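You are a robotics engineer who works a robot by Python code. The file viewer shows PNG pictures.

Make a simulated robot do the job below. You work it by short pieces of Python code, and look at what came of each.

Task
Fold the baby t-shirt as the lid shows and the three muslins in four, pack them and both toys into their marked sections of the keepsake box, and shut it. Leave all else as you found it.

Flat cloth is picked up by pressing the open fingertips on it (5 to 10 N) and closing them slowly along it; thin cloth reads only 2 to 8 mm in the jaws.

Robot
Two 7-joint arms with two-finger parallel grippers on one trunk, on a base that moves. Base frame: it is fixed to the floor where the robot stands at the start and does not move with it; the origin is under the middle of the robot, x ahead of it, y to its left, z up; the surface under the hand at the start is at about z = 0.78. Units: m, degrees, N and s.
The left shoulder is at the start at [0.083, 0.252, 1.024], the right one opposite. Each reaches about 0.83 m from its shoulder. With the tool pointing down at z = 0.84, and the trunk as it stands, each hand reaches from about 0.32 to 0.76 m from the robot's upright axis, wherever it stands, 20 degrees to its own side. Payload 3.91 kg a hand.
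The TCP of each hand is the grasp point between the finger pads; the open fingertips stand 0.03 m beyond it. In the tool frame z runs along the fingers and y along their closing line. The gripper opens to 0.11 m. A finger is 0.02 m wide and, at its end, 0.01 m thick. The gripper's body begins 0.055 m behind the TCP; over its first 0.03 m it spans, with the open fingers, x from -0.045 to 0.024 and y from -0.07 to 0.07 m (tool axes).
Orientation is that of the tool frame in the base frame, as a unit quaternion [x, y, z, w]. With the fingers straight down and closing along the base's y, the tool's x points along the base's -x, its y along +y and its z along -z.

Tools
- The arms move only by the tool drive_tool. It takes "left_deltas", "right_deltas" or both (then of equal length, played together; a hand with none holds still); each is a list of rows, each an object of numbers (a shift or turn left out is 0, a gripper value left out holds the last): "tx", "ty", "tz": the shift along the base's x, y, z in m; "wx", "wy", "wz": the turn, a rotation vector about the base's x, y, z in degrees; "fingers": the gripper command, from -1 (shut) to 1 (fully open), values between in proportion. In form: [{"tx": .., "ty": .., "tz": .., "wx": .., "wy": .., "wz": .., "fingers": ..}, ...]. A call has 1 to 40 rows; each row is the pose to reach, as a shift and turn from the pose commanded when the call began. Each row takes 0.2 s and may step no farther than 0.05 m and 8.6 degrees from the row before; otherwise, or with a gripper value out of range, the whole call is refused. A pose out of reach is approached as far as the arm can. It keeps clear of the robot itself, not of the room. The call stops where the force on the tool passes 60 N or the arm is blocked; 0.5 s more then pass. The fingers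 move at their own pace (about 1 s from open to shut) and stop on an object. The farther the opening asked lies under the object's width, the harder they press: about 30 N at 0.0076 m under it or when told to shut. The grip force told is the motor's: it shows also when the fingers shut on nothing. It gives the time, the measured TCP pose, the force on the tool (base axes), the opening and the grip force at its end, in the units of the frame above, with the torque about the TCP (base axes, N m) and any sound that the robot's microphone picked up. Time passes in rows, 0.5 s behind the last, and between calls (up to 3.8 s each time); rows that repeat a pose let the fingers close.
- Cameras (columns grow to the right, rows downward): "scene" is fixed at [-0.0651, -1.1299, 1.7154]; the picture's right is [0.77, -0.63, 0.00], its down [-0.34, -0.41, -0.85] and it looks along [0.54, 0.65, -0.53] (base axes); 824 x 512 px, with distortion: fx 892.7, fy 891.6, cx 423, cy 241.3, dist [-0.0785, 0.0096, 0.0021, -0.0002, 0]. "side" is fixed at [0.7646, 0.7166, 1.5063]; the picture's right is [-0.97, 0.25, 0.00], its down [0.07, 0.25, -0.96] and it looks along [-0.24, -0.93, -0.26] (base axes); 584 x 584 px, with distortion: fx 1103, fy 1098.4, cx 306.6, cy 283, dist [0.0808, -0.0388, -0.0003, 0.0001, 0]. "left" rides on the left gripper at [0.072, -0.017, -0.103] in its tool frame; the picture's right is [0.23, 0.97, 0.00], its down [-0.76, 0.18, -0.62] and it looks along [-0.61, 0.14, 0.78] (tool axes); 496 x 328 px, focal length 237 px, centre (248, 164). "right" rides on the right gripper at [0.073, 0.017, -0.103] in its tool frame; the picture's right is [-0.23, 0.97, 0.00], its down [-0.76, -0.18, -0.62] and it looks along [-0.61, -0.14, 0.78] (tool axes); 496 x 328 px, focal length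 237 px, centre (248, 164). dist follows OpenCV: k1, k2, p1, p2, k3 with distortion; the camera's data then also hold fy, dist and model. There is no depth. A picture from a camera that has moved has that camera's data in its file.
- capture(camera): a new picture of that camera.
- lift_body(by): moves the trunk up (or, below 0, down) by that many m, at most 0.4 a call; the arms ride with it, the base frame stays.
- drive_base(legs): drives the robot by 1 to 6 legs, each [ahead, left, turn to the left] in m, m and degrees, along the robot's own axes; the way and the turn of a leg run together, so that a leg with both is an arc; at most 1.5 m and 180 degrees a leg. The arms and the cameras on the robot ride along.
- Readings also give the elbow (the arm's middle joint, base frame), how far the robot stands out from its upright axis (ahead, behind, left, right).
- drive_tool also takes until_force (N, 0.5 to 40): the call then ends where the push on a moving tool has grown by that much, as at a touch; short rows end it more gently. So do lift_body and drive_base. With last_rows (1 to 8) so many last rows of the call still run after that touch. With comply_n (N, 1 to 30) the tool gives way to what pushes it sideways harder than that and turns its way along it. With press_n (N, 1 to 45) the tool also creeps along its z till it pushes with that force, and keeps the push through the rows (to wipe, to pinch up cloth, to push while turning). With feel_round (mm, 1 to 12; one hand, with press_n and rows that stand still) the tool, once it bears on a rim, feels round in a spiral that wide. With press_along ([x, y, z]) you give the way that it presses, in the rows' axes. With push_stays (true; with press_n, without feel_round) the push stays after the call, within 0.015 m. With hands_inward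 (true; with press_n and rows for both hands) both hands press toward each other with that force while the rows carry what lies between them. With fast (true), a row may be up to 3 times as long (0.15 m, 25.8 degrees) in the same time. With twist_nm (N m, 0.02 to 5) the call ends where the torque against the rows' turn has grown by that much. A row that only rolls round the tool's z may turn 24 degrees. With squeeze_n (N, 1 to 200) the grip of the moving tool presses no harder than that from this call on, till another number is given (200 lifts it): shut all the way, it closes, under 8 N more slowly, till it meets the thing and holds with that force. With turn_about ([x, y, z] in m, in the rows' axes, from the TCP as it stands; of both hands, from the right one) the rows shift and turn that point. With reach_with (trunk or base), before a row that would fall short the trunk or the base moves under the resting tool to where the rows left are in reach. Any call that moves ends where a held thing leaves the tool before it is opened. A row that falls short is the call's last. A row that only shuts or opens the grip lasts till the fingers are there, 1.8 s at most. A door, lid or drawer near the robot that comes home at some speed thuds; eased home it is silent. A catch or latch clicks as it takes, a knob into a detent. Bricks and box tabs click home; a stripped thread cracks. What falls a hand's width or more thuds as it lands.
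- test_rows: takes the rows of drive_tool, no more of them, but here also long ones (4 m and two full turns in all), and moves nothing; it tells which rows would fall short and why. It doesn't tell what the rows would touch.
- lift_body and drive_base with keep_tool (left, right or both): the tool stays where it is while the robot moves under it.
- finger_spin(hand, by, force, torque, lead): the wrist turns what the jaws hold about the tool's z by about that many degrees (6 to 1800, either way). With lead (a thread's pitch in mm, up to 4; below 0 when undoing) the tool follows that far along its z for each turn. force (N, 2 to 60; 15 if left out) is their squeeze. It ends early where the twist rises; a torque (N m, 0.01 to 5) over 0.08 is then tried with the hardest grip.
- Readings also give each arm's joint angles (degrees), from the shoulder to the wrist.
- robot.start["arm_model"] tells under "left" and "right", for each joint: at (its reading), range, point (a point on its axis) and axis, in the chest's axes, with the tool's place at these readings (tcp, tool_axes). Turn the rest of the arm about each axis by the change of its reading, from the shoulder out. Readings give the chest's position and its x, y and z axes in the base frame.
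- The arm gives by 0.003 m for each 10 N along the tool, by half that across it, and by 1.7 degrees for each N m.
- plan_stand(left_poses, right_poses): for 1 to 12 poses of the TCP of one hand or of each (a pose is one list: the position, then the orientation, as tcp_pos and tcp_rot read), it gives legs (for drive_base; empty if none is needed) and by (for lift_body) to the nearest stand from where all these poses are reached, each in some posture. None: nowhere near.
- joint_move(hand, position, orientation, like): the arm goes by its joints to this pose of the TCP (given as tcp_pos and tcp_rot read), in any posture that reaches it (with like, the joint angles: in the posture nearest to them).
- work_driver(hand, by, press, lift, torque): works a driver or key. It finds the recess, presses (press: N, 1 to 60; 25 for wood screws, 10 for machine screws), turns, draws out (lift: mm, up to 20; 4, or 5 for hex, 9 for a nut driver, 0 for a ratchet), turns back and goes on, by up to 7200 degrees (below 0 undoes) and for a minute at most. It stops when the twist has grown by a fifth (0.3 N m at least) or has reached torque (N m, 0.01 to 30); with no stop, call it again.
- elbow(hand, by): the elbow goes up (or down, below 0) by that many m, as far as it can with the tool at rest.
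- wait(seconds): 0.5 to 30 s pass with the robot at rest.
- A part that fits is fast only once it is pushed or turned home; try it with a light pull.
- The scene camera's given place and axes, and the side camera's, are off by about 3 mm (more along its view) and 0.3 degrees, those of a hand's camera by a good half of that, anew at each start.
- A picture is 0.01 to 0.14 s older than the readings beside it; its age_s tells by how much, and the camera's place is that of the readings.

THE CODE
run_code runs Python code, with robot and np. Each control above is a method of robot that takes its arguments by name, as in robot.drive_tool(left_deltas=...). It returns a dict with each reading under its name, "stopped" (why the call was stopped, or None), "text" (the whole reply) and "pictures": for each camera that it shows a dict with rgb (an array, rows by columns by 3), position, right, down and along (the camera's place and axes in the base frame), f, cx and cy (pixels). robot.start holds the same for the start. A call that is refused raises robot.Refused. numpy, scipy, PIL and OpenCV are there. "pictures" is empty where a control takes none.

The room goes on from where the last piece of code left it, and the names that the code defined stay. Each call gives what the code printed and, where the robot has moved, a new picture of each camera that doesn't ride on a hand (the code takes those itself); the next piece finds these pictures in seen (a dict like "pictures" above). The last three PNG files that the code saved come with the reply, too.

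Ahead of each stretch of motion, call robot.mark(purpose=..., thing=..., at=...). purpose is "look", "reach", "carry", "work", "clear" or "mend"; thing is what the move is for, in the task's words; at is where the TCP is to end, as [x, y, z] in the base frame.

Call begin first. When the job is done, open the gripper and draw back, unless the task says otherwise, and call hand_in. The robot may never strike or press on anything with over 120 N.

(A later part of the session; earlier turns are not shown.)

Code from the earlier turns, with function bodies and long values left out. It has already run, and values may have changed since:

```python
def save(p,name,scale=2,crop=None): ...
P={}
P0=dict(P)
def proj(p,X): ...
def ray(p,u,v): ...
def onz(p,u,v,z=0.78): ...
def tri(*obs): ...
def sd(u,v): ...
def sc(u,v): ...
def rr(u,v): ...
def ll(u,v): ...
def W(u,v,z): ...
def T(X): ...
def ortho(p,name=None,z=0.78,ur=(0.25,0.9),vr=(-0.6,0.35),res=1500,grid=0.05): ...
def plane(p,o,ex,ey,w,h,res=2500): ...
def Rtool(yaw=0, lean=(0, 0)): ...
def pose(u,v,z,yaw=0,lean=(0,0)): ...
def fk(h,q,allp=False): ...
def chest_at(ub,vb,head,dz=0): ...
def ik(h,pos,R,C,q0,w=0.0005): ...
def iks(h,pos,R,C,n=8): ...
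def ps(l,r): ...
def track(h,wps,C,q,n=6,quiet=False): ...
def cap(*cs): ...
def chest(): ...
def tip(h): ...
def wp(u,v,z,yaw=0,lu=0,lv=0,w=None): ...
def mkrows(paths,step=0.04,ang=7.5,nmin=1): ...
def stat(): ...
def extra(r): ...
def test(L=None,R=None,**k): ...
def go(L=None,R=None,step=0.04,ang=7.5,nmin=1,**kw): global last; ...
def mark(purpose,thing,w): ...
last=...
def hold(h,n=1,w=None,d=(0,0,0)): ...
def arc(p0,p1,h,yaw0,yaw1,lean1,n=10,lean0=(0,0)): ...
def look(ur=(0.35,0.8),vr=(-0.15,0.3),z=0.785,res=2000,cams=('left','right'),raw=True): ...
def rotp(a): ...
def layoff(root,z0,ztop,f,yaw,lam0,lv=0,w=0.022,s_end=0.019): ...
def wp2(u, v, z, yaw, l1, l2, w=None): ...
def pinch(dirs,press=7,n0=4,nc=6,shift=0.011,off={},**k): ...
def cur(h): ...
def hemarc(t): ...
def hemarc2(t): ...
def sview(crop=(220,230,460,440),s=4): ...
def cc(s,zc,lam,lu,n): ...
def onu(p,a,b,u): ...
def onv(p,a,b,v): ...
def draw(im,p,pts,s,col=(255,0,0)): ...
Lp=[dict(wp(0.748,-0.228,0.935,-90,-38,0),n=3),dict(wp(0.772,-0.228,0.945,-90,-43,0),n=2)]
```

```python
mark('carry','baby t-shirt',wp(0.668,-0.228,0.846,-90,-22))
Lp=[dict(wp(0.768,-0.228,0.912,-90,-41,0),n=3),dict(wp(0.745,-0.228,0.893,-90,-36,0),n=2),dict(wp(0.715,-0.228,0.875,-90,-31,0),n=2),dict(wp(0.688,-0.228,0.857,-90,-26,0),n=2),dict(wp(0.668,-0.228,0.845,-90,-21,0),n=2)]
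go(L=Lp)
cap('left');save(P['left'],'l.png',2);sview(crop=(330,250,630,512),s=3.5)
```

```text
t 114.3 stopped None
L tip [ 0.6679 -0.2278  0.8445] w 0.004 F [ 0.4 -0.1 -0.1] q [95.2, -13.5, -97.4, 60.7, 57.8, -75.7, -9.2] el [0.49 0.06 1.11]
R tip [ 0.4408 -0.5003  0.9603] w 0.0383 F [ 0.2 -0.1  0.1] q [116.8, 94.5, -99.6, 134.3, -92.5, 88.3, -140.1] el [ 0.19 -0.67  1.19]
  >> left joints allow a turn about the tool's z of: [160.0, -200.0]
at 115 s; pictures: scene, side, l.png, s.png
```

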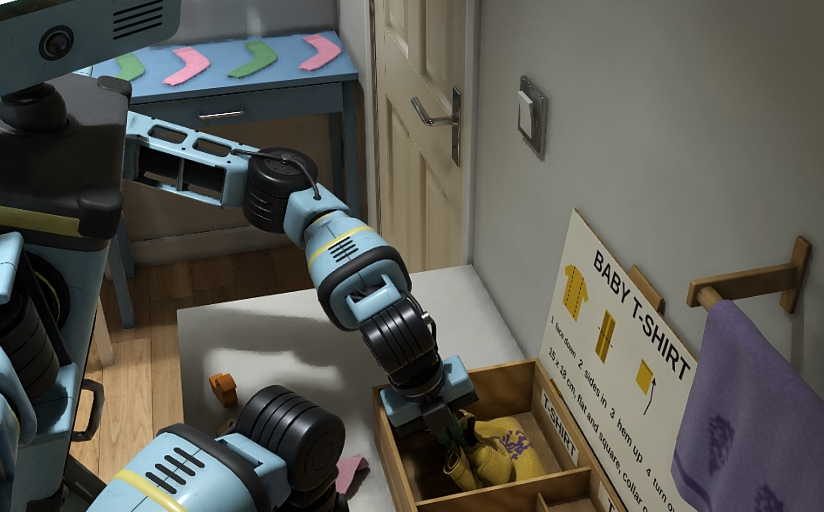

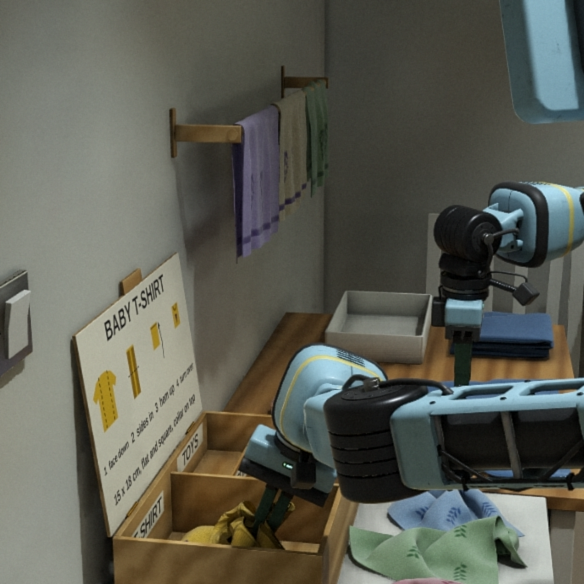

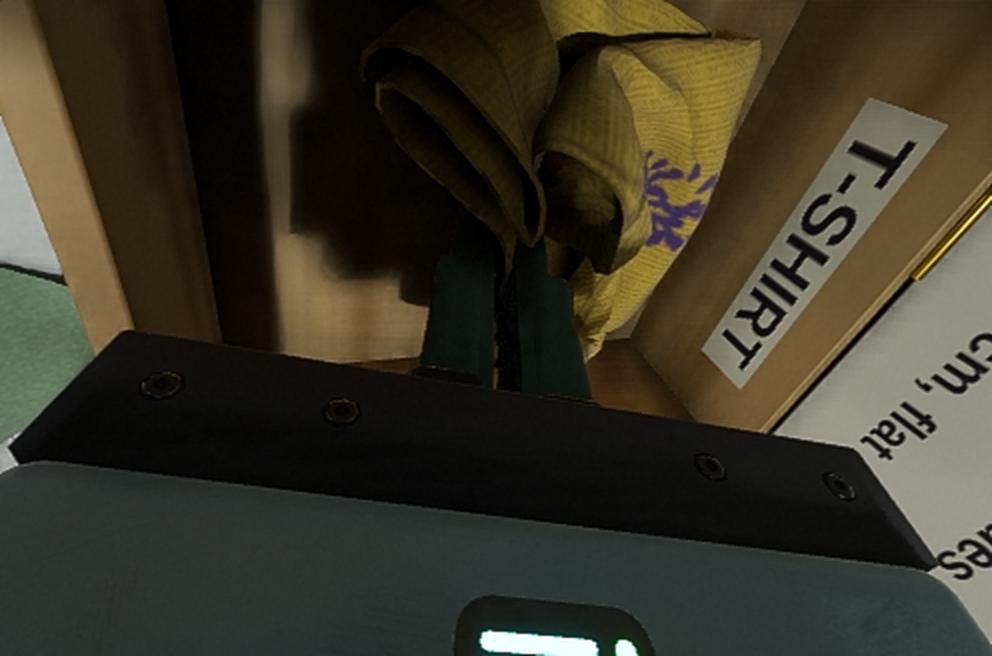

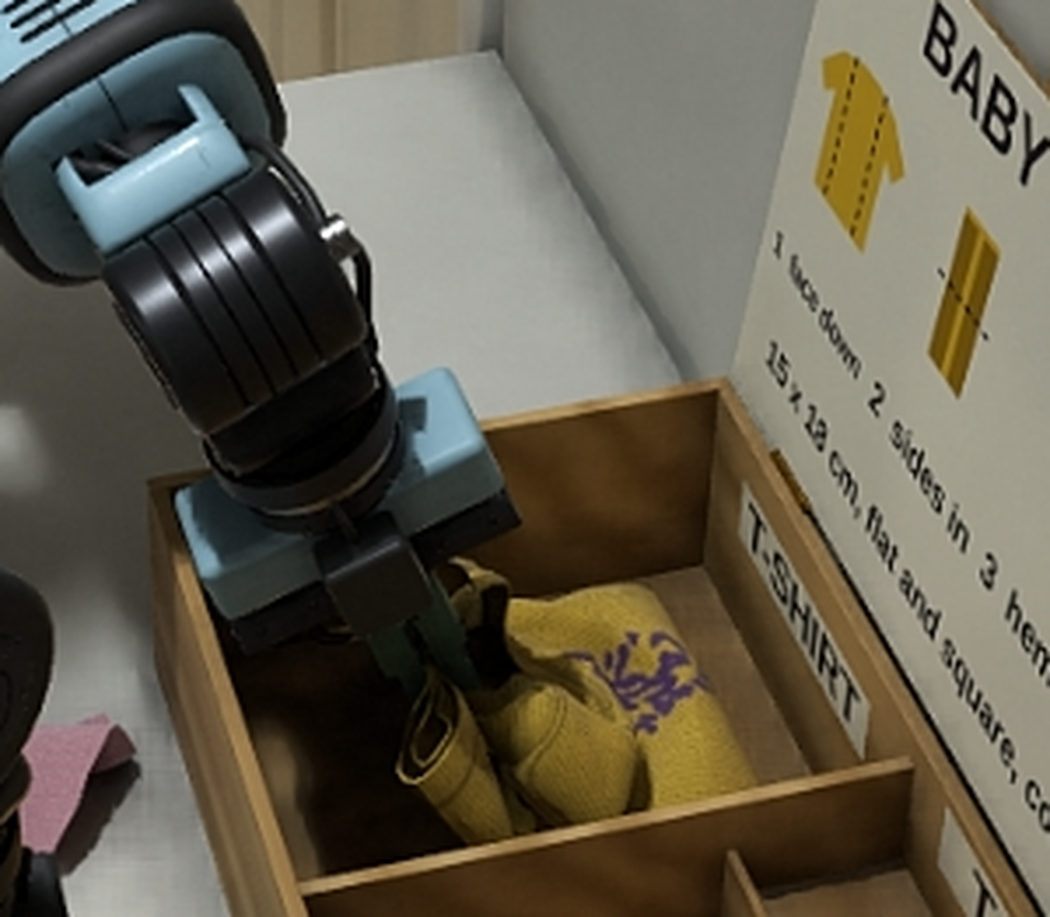

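```python
mark('clear','baby t-shirt',wp(0.66,-0.2,0.96,-90,-10))
Lp=[dict(wp(0.652,-0.228,0.832,-90,-15,0),n=2),dict(wp(0.650,-0.228,0.833,-90,-15,0,w=0.024),n=3),dict(wp(0.632,-0.228,0.872,-90,-15,0),n=3),wp(0.655,-0.205,0.96,-90,-12,0,w=0.06)]
test(L=Lp);go(L=Lp)
look(ur=(0.54,0.85),vr=(-0.38,-0.08),res=2600,z=0.805,cams=('left','scene'));sview(crop=(350,330,620,512),s=4)
```

```text
11 rows: every row is in reach
t 117.9 stopped None
L tip [ 0.6564 -0.2048  0.9606] w 0.0603 F [ 0.4  0.2 -0.1] q [104.8, -8.4, -86.2, 67.6, 72.0, -89.3, -14.2] el [0.51 0.09 1.17]
R tip [ 0.4407 -0.5001  0.9602] w 0.0383 F [ 0.2 -0.1  0.1] q [116.7, 94.5, -99.6, 134.3, -92.5, 88.3, -140.1] el [ 0.19 -0.67  1.19]
  >> left joints allow a turn about the tool's z of: [160.0, -200.0]
at 118 s; pictures: scene, side, raw.png, ort.png, s.png
```

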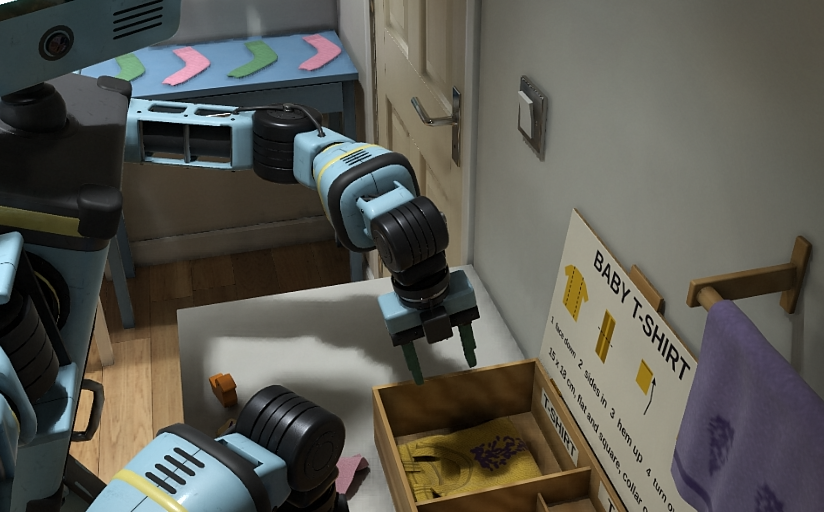

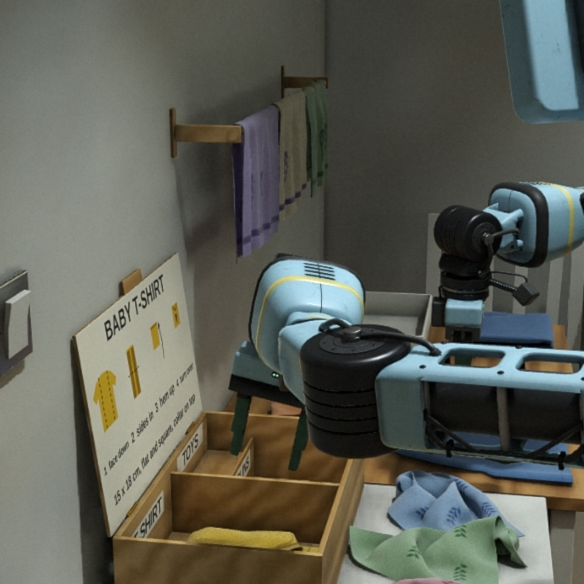

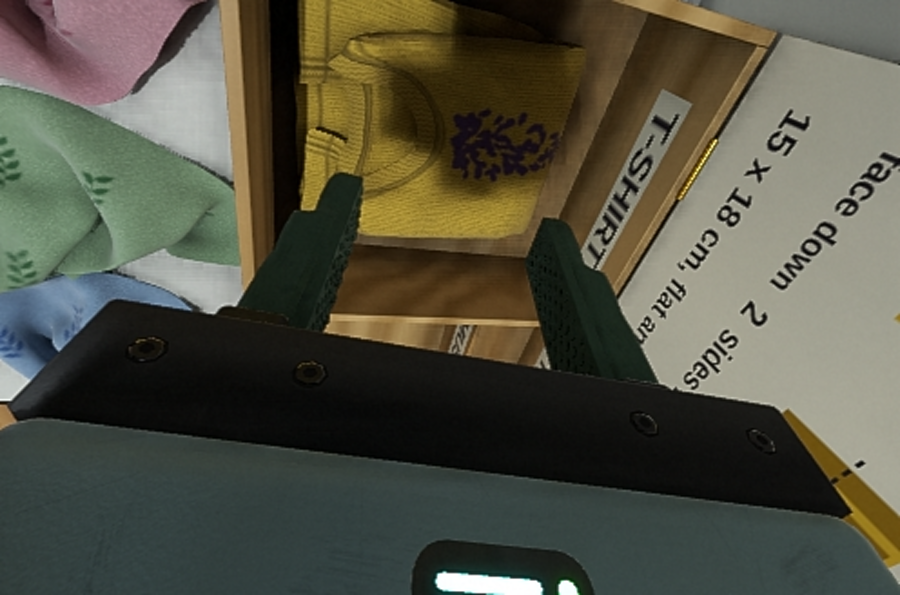

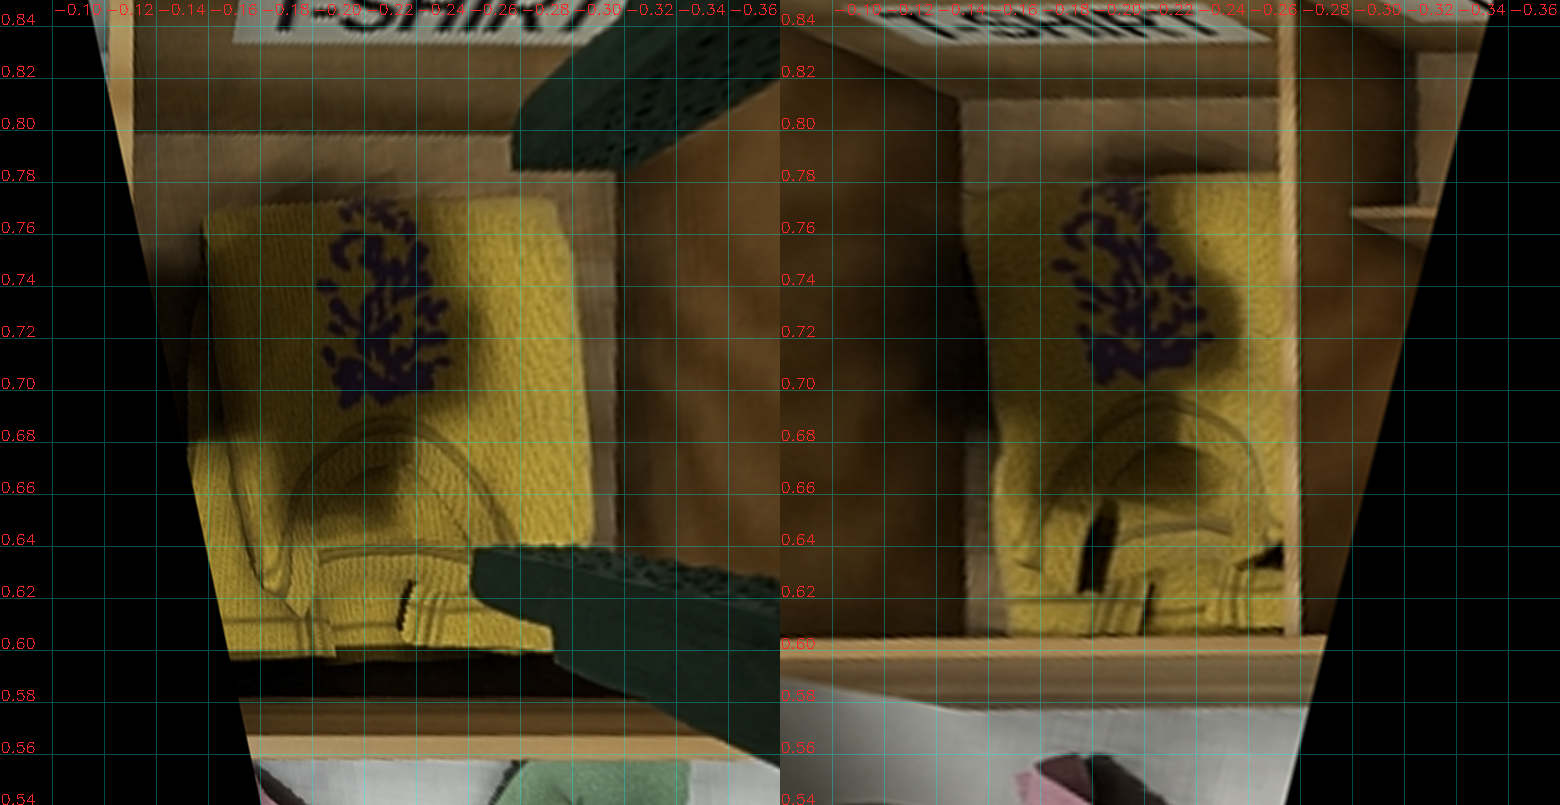

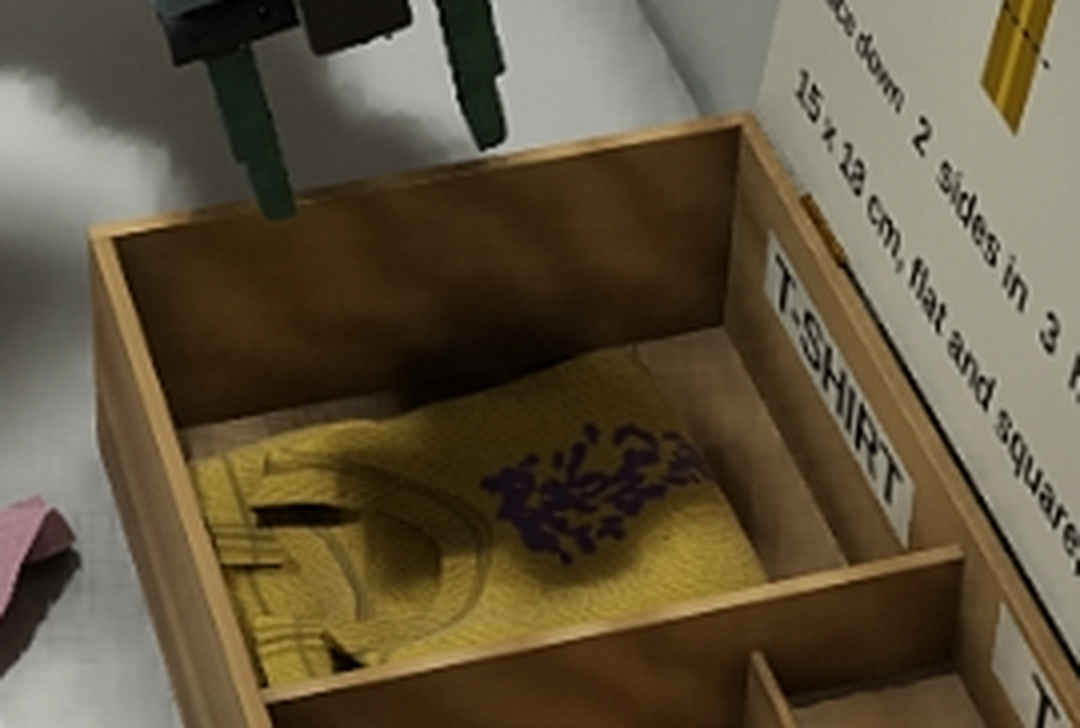

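```python
cap('side','right');save(P['side'],'sd.png',5,crop=(110,460,370,584))
p=P['side']
for a,b in [(200,528),(240,530),(285,532)]: print(onv(p,a,b,-0.30),onv(p,a,b,-0.27))
S=P['scene']
def sv(a,b): return (S,350+a/4,330+b/4)
def lv(a,b): return (P['left'],a*496/900,b*328/595)
print(T(tri(sv(492,545),lv(443,137))[0]),T(tri(sv(265,465),lv(346,46))[0]),T(tri(sv(722,327),lv(650,12))[0]))
save(P['right'],'r.png',2)
```

```text
[ 0.764  -0.3     0.8118] [ 0.7552 -0.27    0.8282]
[ 0.7101 -0.3     0.8139] [ 0.7025 -0.27    0.8302]
[ 0.6502 -0.3     0.8166] [ 0.644  -0.27    0.8329]
[ 0.6943106 -0.2284783  0.8003   ] [ 0.62537524 -0.18404896  0.814     ] [ 0.81697629 -0.13045336  0.7834    ]
at 118 s; pictures: sd.png, r.png
```

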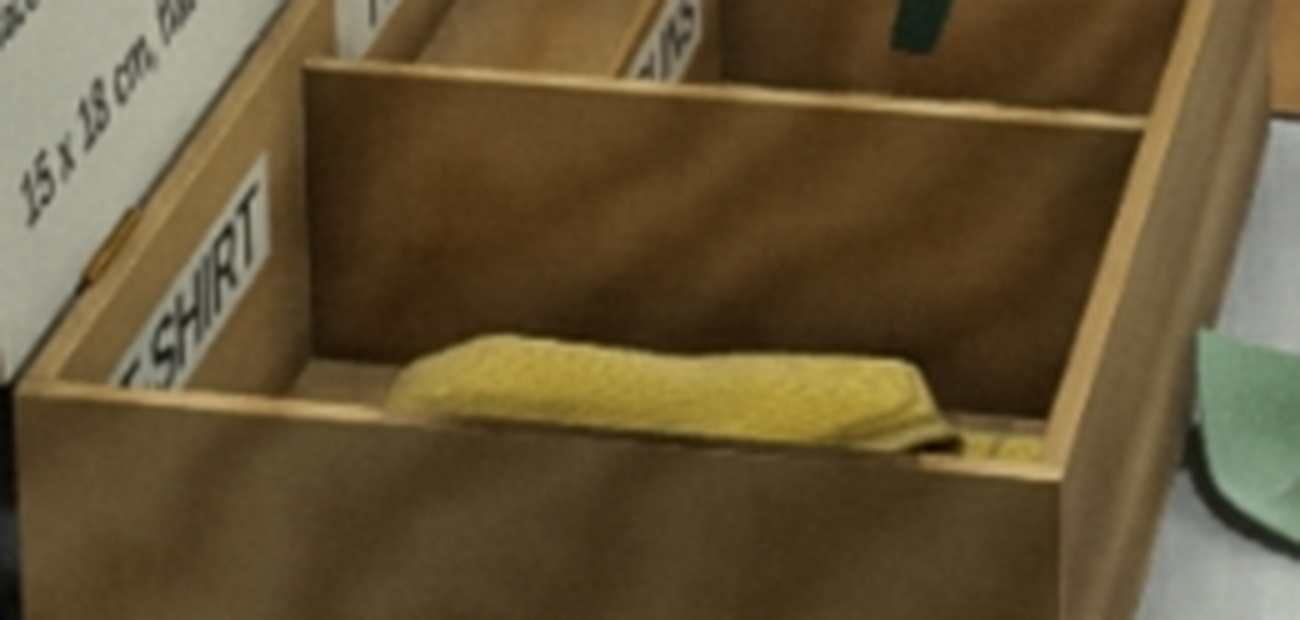

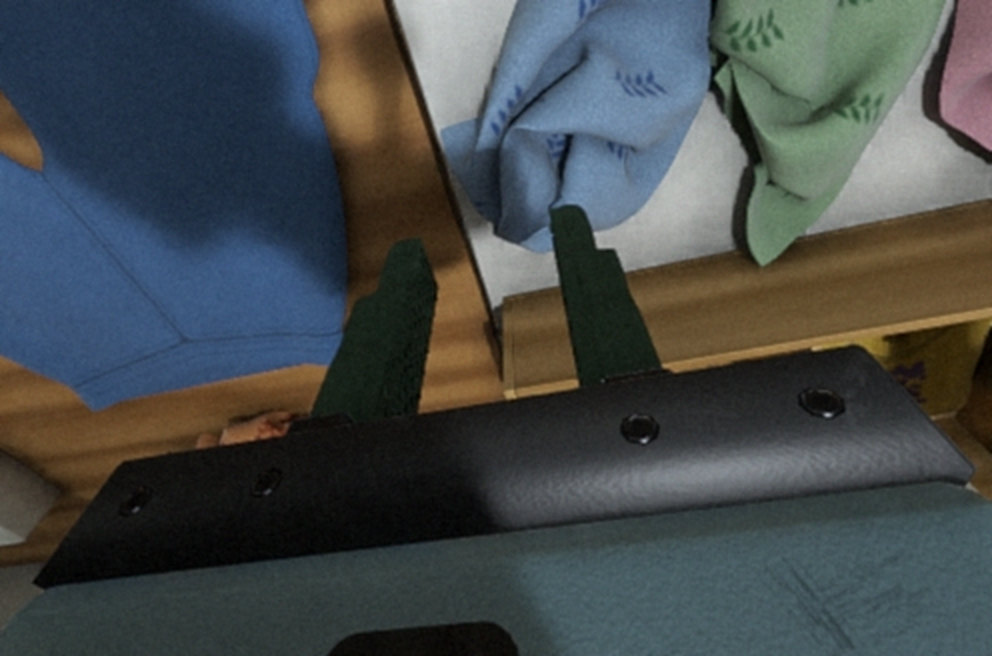

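```python
Rh=wp(0.40,-0.085,0.885,-40,0,0,w=0.06)
Lp=[wp(0.62,-0.03,1.0,-85,-5,0),wp(0.58,0.16,1.0,-75,0,0),wp(0.56,0.24,0.98,-70,0,0,w=0.03)]
Rp=[wp(0.45,-0.38,0.95,-10),wp(0.43,-0.2,0.92,-28),Rh]
test(L=Lp,R=Rp)
mark('reach','toy block',wp(0.386,-0.09,0.795,-45))
go(L=Lp,R=Rp)
cap('left','right');save(P['right'],'r.png',2.5);save(P['left'],'l.png',2.5);save(P0['scene'],'s.png',10,crop=(195,360,275,465))
```

```text
14 rows: every row is in reach
t 121.2 stopped None
L tip [0.5595 0.2398 0.9794] w 0.0304 F [ 0.   0.  -0.1] q [99.0, 66.7, -76.0, 117.9, 87.9, -95.2, -19.3] el [0.34 0.46 1.17]
R tip [ 0.4001 -0.0851  0.885 ] w 0.0598 F [ 0.1 -0.3  0.2] q [102.7, 9.8, -102.0, 125.6, -103.8, 84.1, -23.0] el [ 0.51 -0.37  1.15]
  >> left joints allow a turn about the tool's z of: [150.0, -190.0]
  >> right joints allow a turn about the tool's z of: [200.0, -150.0]
at 121 s; pictures: scene, side, r.png, l.png, s.png
```

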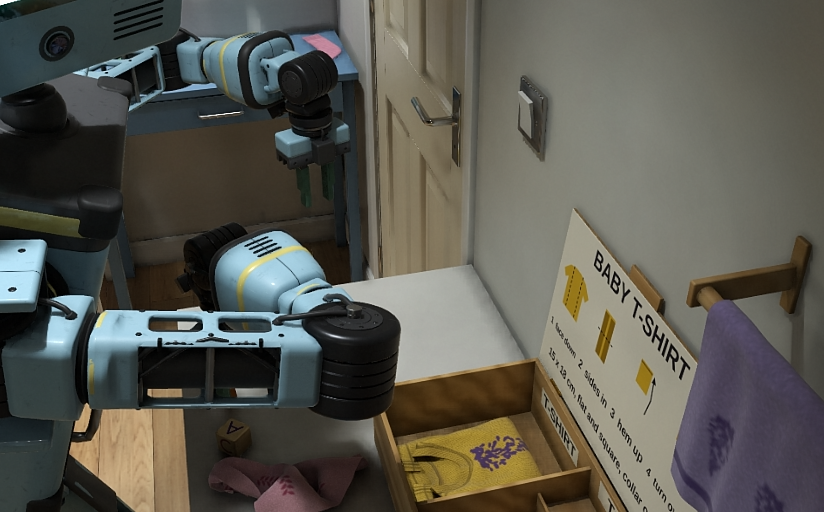

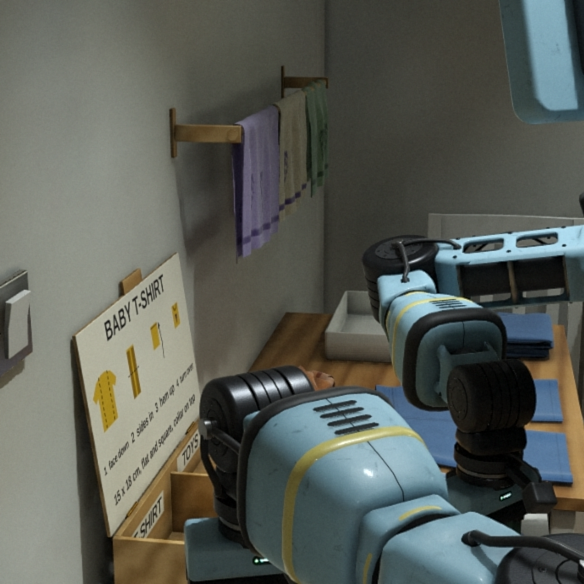

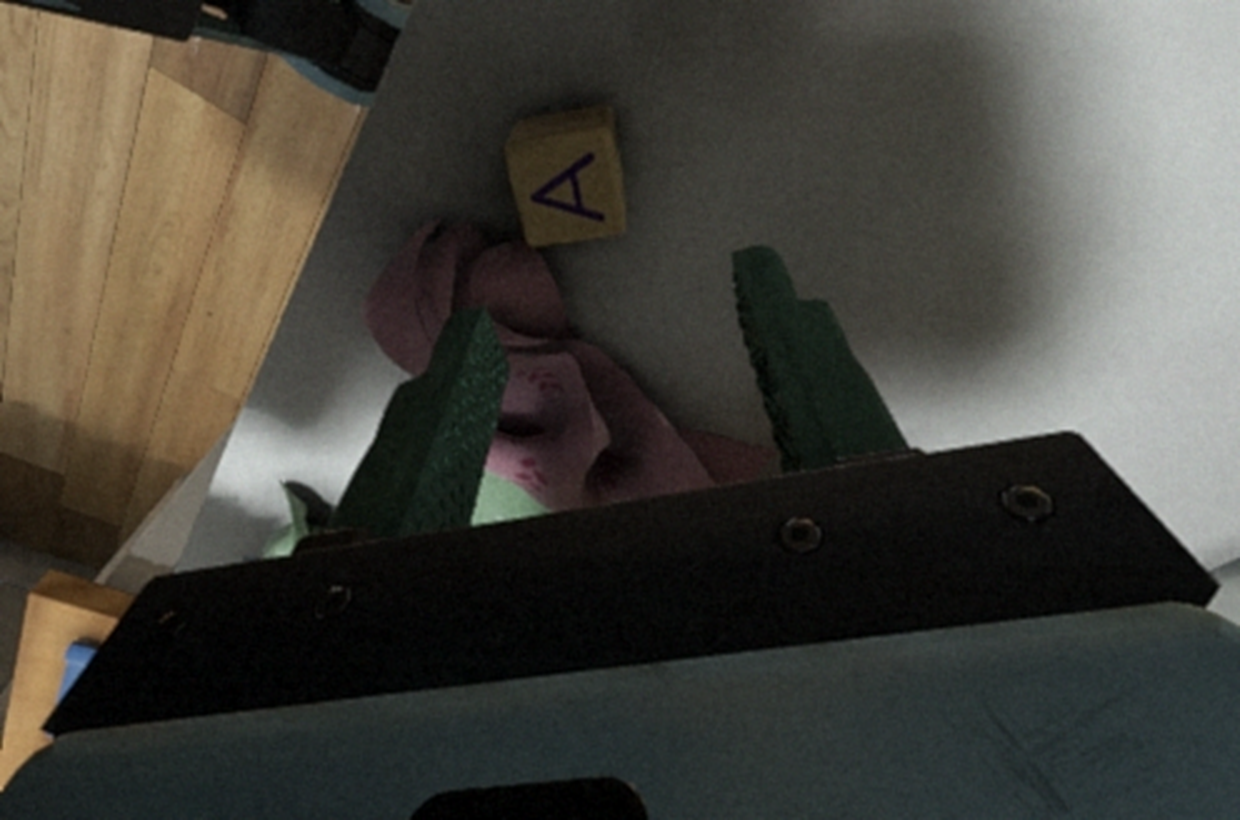

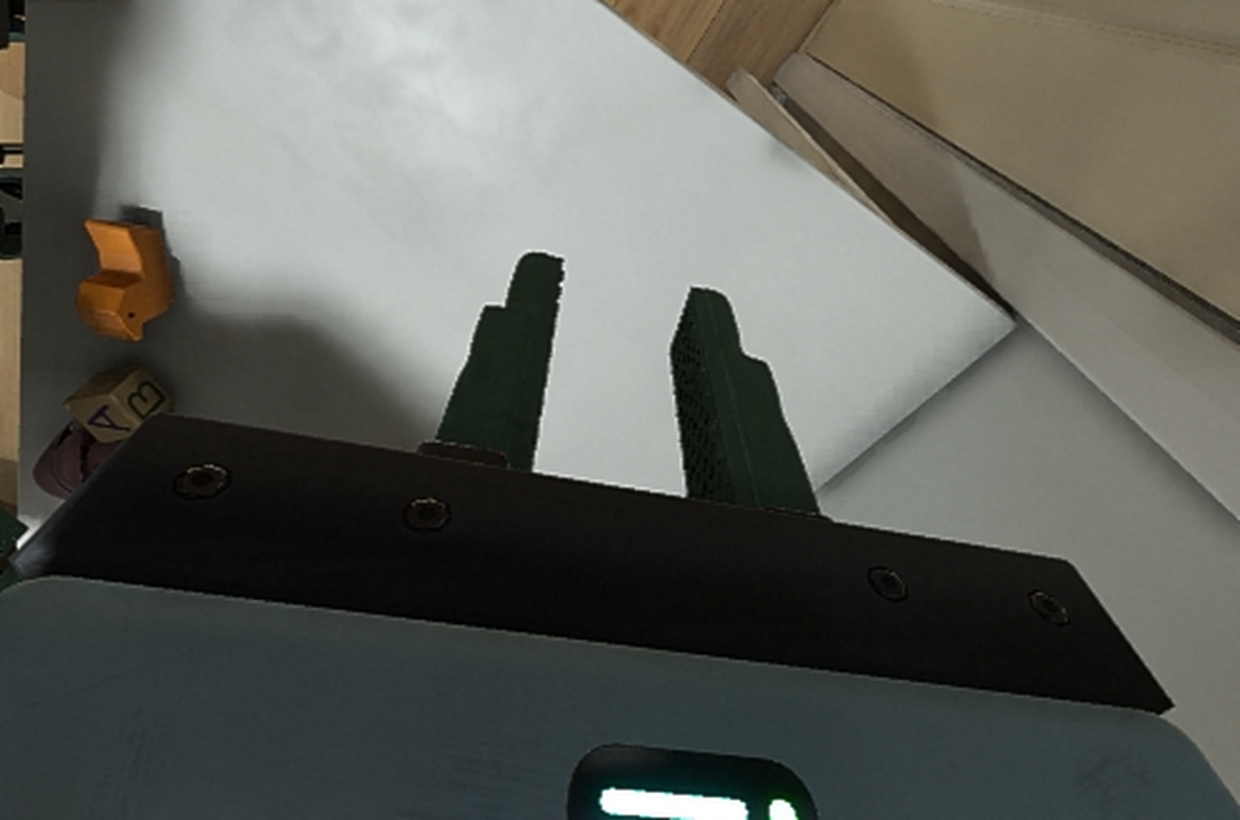

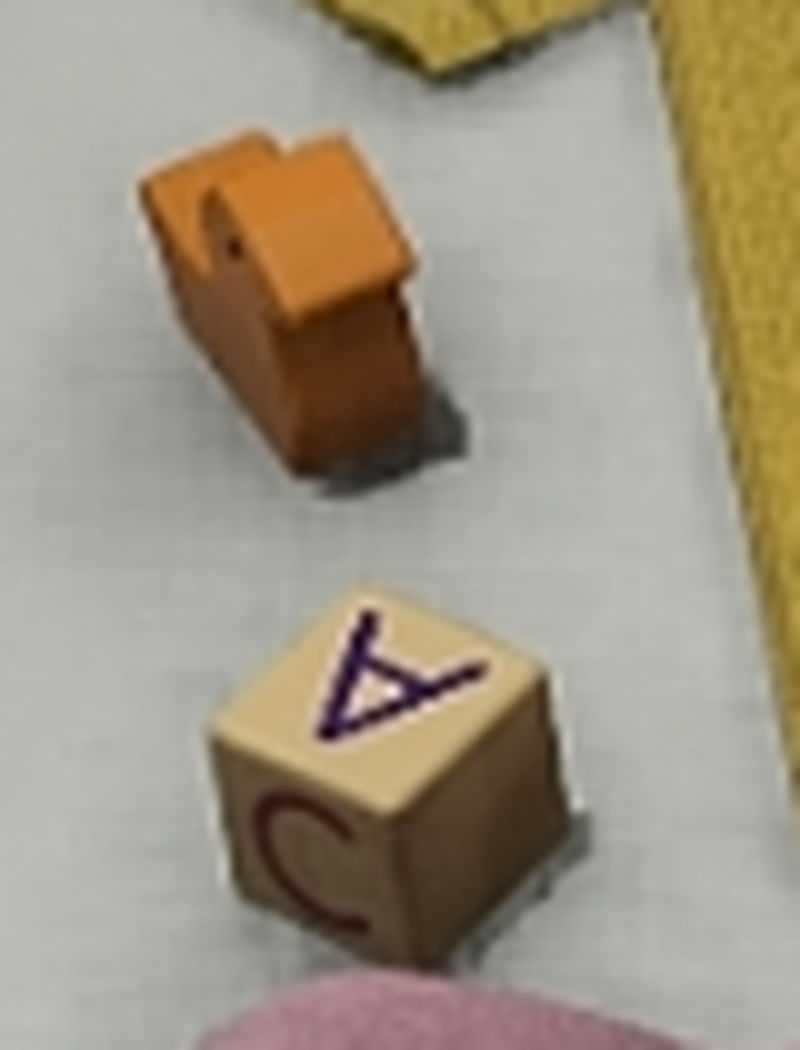

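```python
S0=P0['scene']
def s0(a,b): return (S0,195+a/10,360+b/10)
def r5(a,b): return (P['right'],a/2.5,b/2.5)
def l5(a,b): return (P['left'],a/2.5,b/2.5)
for A,B in [((210,725),(505,150)),((365,580),(613,125)),((548,665),(627,232)),((395,815),(528,248))]:
    X,e=tri(s0(*A),r5(*B));print('block',T(X).round(4),e,T(onz(*r5(*B),0.815)).round(4))
for nm,A,B in [('tail near',(138,185),(86,221)),('tail far',(262,130),(130,225)),('beak near',(290,322),(108,340)),('beak far',(415,265),(140,340))]:
    X,e=tri(s0(*A),l5(*B));print(nm,T(X).round(4),e)
print('duck base front',T(onz(*s0(295,475),0.781)),T(onz(*s0(420,425),0.785)))
print('head top', T(onz(*s0(280,160),0.83)))
D=P0['side']
print('toy divider top end',onv(*sd(710,730),-0.518),'mid divider',onv(*sd(425,850),-0.335),onv(*sd(1010,890),-0.335),'rim',onv(*sd(545,640),-0.522),'toy floor',onv(*sd(552,770),-0.518))
```

```text
block [ 0.3592 -0.0914  0.8155] [0.0012, 0.0012] [ 0.3579 -0.0916  0.815 ]
block [ 0.3827 -0.0647  0.8133] [0.0012, 0.0012] [ 0.3813 -0.0645  0.815 ]
block [ 0.4073 -0.0897  0.8143] [0.0009, 0.0009] [ 0.4061 -0.0895  0.815 ]
block [ 0.383  -0.1155  0.8152] [0.0016, 0.0016] [ 0.3814 -0.1157  0.815 ]
tail near [0.3504 0.0474 0.8029] [0.0056, 0.0056]
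tail far [0.3697 0.0569 0.8019] [0.0057, 0.0057]
beak near [ 0.3738 -0.0117  0.8202] [0.0037, 0.0037]
beak far [ 0.391  -0.0021  0.8197] [0.0056, 0.0056]
duck base front [ 0.3739463  -0.00332723  0.781     ] [ 0.39346926 -0.00118329  0.785     ]
head top [0.37866036 0.01198446 0.83      ]
toy divider top end [ 0.7429 -0.518   0.8476] mid divider [ 0.812  -0.335   0.8706] [ 0.5857 -0.335   0.873 ] rim [ 0.8158 -0.522   0.8821] toy floor [ 0.813  -0.518   0.8238]
at 121 s; pictures: none, as the robot has not moved
```

```python
print('towel',T(tri((S0,672,470),(D,238,257))[0]),'bracket',T(tri((S0,690,292),(D,240,134))[0]))
def wpx(u,v,z,yaw,lam,w=None):
    # lean toward the camera side of the hand
    a=np.radians(yaw);return wp(u,v,z,yaw,-lam*np.cos(a),-lam*np.sin(a),w=w)
cx,cy=0.382,-0.090;a=np.radians(-43);o=0.003
g=wpx(cx+o*np.cos(a),cy+o*np.sin(a),0.792,-43,12,w=0.06)
mark('reach','toy block',g)
go(R=[wpx(cx,cy,0.835,-43,12),dict(g,n=3),dict(g,w=0.03,n=4)])
print(last['right_finger_force'])
Rp=[dict(wpx(cx+0.005,cy-0.003,0.84,-43,12),n=2),wpx(0.47,-0.2,0.935,-28,12),wpx(0.66,-0.40,0.95,-5,12),wpx(0.755,-0.468,0.905,0,12)]
test(R=Rp+[wpx(0.785,-0.473,0.835,0,12)])
```

```text
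towel [ 0.77309231 -0.5625871   1.1164    ] bracket [ 0.76435535 -0.54669007  1.3018    ]
t 124.7 stopped None
L tip [0.5594 0.2402 0.9793] w 0.0304 F [0.2 0.1 0. ] q [99.0, 66.7, -76.1, 117.8, 87.9, -95.2, -19.3] el [0.34 0.46 1.17]
R tip [ 0.3843 -0.092   0.7917] w 0.0354 F [0.1 0.5 0.2] q [96.0, 0.1, -117.1, 119.6, -118.9, 86.3, -10.0] el [ 0.5  -0.31  1.1 ]
  >> left_mean force: [0.14, -0.09, 0.01]
  >> right_mean force: [0.33, 0.24, 0.22]
  >> right joints allow a turn about the tool's z of: [200.0, -170.0]
17.8
20 rows: every row is in reach
at 125 s; pictures: scene, side
```

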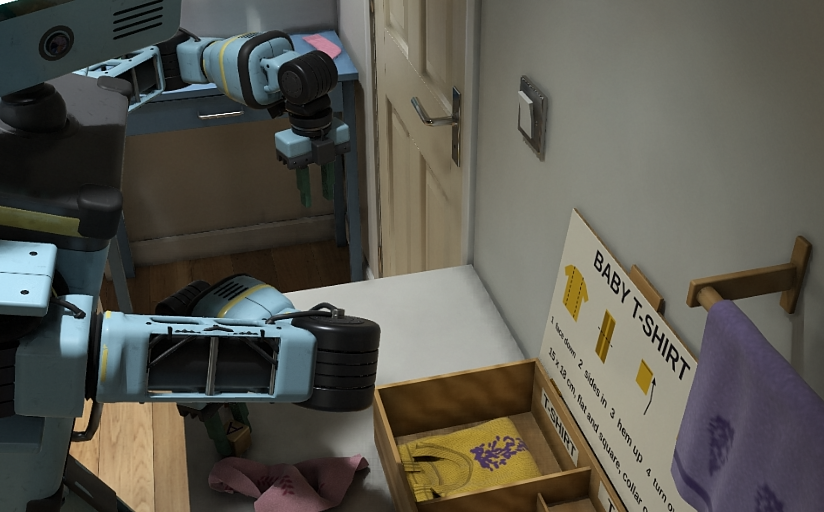

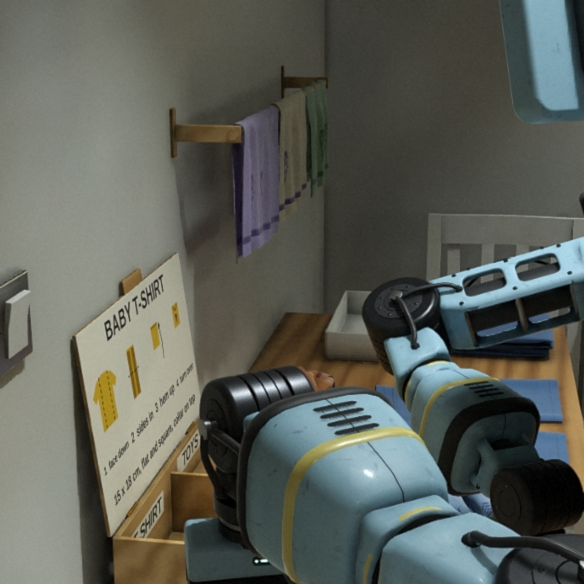

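```python
mark('carry','toy block',wpx(0.785,-0.473,0.835,0,12))
Rp=[dict(wpx(cx+0.005,cy-0.003,0.84,-43,12),n=2),wpx(0.47,-0.2,0.935,-28,12),wpx(0.66,-0.39,0.94,-5,12),wpx(0.765,-0.466,0.893,0,12)]
go(R=Rp)
look(ur=(0.6,0.88),vr=(-0.58,-0.28),res=2600,z=0.823,cams=('right',))
```

```text
t 128.8 stopped None
L tip [0.5594 0.2397 0.9794] w 0.0304 F [-0.1 -0.3 -0.1] q [100.7, 66.8, -77.7, 118.0, 88.3, -94.7, -19.2] el [0.34 0.46 1.18]
R tip [ 0.7648 -0.4658  0.8932] w 0.0354 F [ 0.3  0.  -0.8] q [111.0, 45.7, -107.5, 70.6, -89.1, 63.2, -154.2] el [ 0.44 -0.56  1.19]
  >> right joints allow a turn about the tool's z of: [320.0, -10.0]
at 129 s; pictures: scene, side, raw.png, ort.png
```

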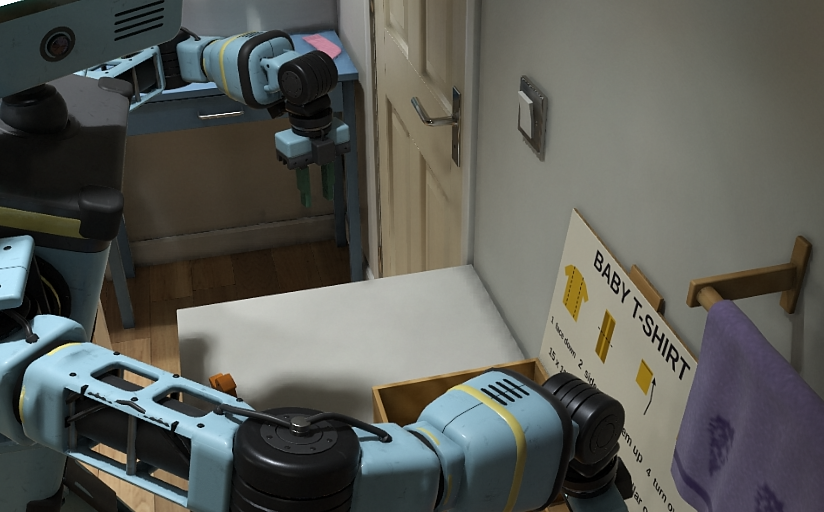

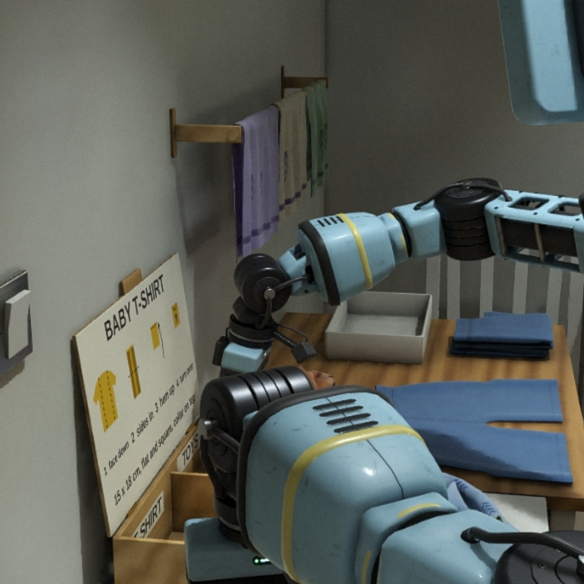

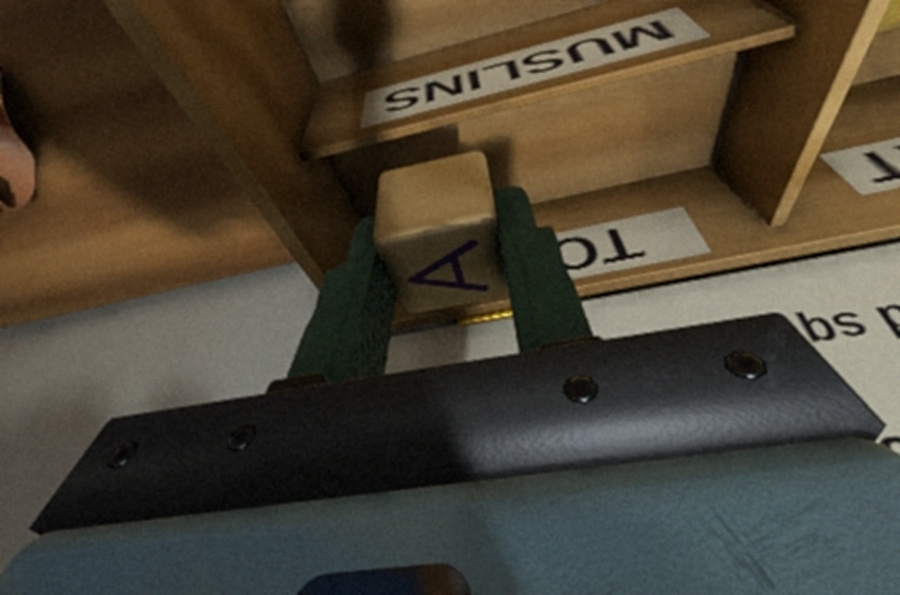

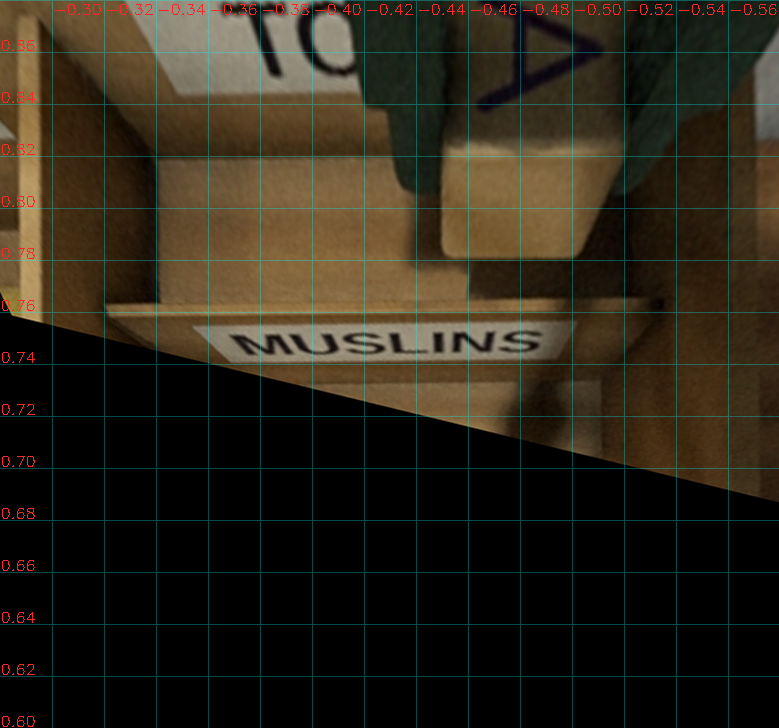

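```python
go(R=[dict(wpx(0.786,-0.474,0.868,0,12),n=2),dict(wpx(0.787,-0.474,0.8355,0,12),n=4)])
if last['stopped'] is None and abs(last['right_ft_force'][2])<12:
    mark('clear','toy block',wpx(0.765,-0.46,0.91,0,12))
    go(R=[dict(wpx(0.787,-0.474,0.8355,0,12,w=0.044),n=2),dict(wpx(0.778,-0.472,0.885,0,12),n=2),wpx(0.745,-0.44,0.93,0,12,w=0.05)])
    cap('right');save(P['right'],'r0.png',1.6)
    Rh=wpx(0.385,0.02,0.89,10,6,w=0.085)
    Rp=[wpx(0.6,-0.27,0.95,0,10,w=0.07),Rh]
    test(R=Rp+[wpx(0.375,0.02,0.8,14,12)])
```

```text
t 130.3 stopped None
L tip [0.5586 0.2402 0.9792] w 0.0304 F [ 0.4 -0.1 -0.1] q [100.6, 66.8, -77.8, 117.9, 88.3, -94.7, -19.2] el [0.34 0.46 1.18]
R tip [ 0.7866 -0.4743  0.8367] w 0.0354 F [-1.4 -0.3  9.3] q [103.7, 39.4, -106.1, 56.7, -87.1, 59.0, -161.7] el [ 0.45 -0.53  1.16]
  >> right joints allow a turn about the tool's z of: [330.0, -10.0]
t 132.9 stopped None
L tip [0.5595 0.24   0.9789] w 0.0304 F [-0.2 -0.3 -0.3] q [100.7, 66.8, -77.7, 118.0, 88.3, -94.7, -19.2] el [0.34 0.46 1.17]
R tip [ 0.7444 -0.4399  0.9288] w 0.0504 F [ 0.4  0.1 -0.7] q [114.7, 48.3, -105.9, 80.7, -92.1, 67.9, -146.8] el [ 0.43 -0.57  1.21]
  >> right joints allow a turn about the tool's z of: [320.0, -20.0]
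19 rows: every row is in reach
at 133 s; pictures: scene, side, r0.png
```

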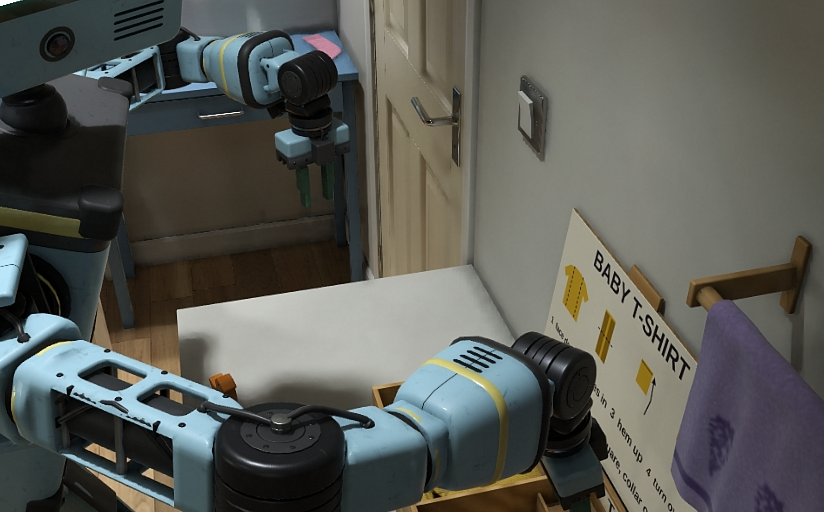

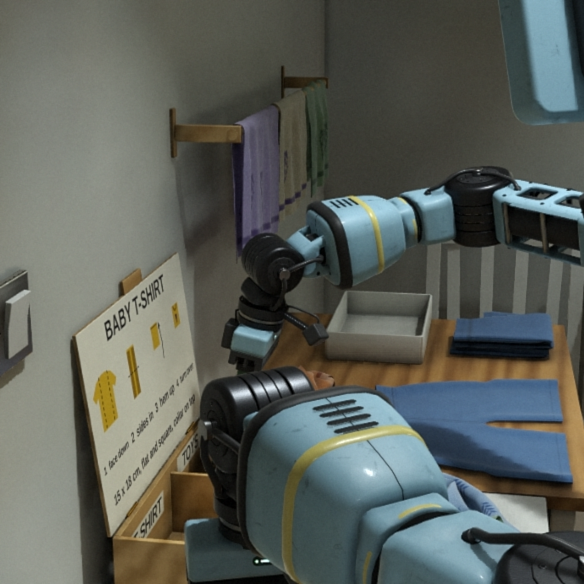

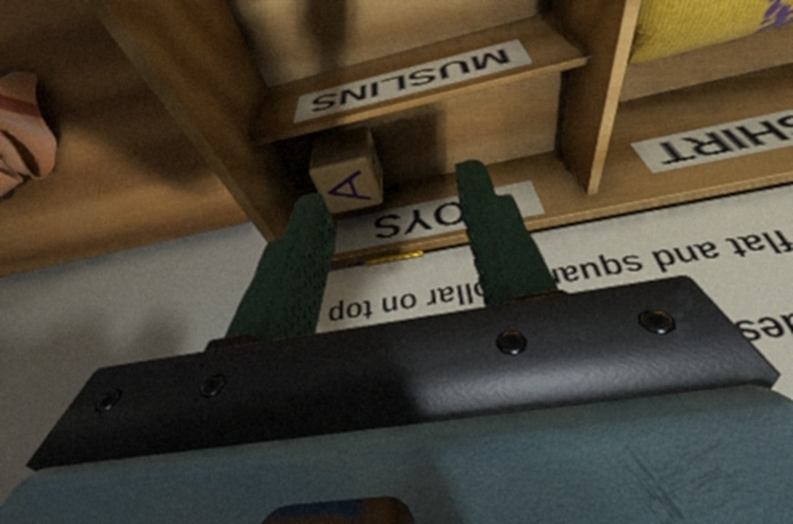

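```python
mark('reach','toy duck',wpx(0.375,0.02,0.8,14,12))
Rh=wpx(0.375,0.02,0.875,12,10,w=0.085)
go(R=[wpx(0.6,-0.27,0.95,0,10,w=0.07),Rh])
look(ur=(0.31,0.45),vr=(-0.05,0.09),res=5000,z=0.812,cams=('right',))
```

```text
t 136.5 stopped None
L tip [0.5595 0.2401 0.9792] w 0.0304 F [0.2 0.2 0.1] q [100.6, 66.8, -77.8, 117.9, 88.3, -94.7, -19.2] el [0.34 0.46 1.18]
R tip [0.375  0.02   0.8746] w 0.0851 F [ 0.   0.2 -0.1] q [105.8, -12.0, -106.4, 114.7, -109.5, 81.9, -62.2] el [ 0.5  -0.24  1.16]
  >> right joints allow a turn about the tool's z of: [250.0, -90.0]
at 136 s; pictures: scene, side, raw.png, ort.png
```

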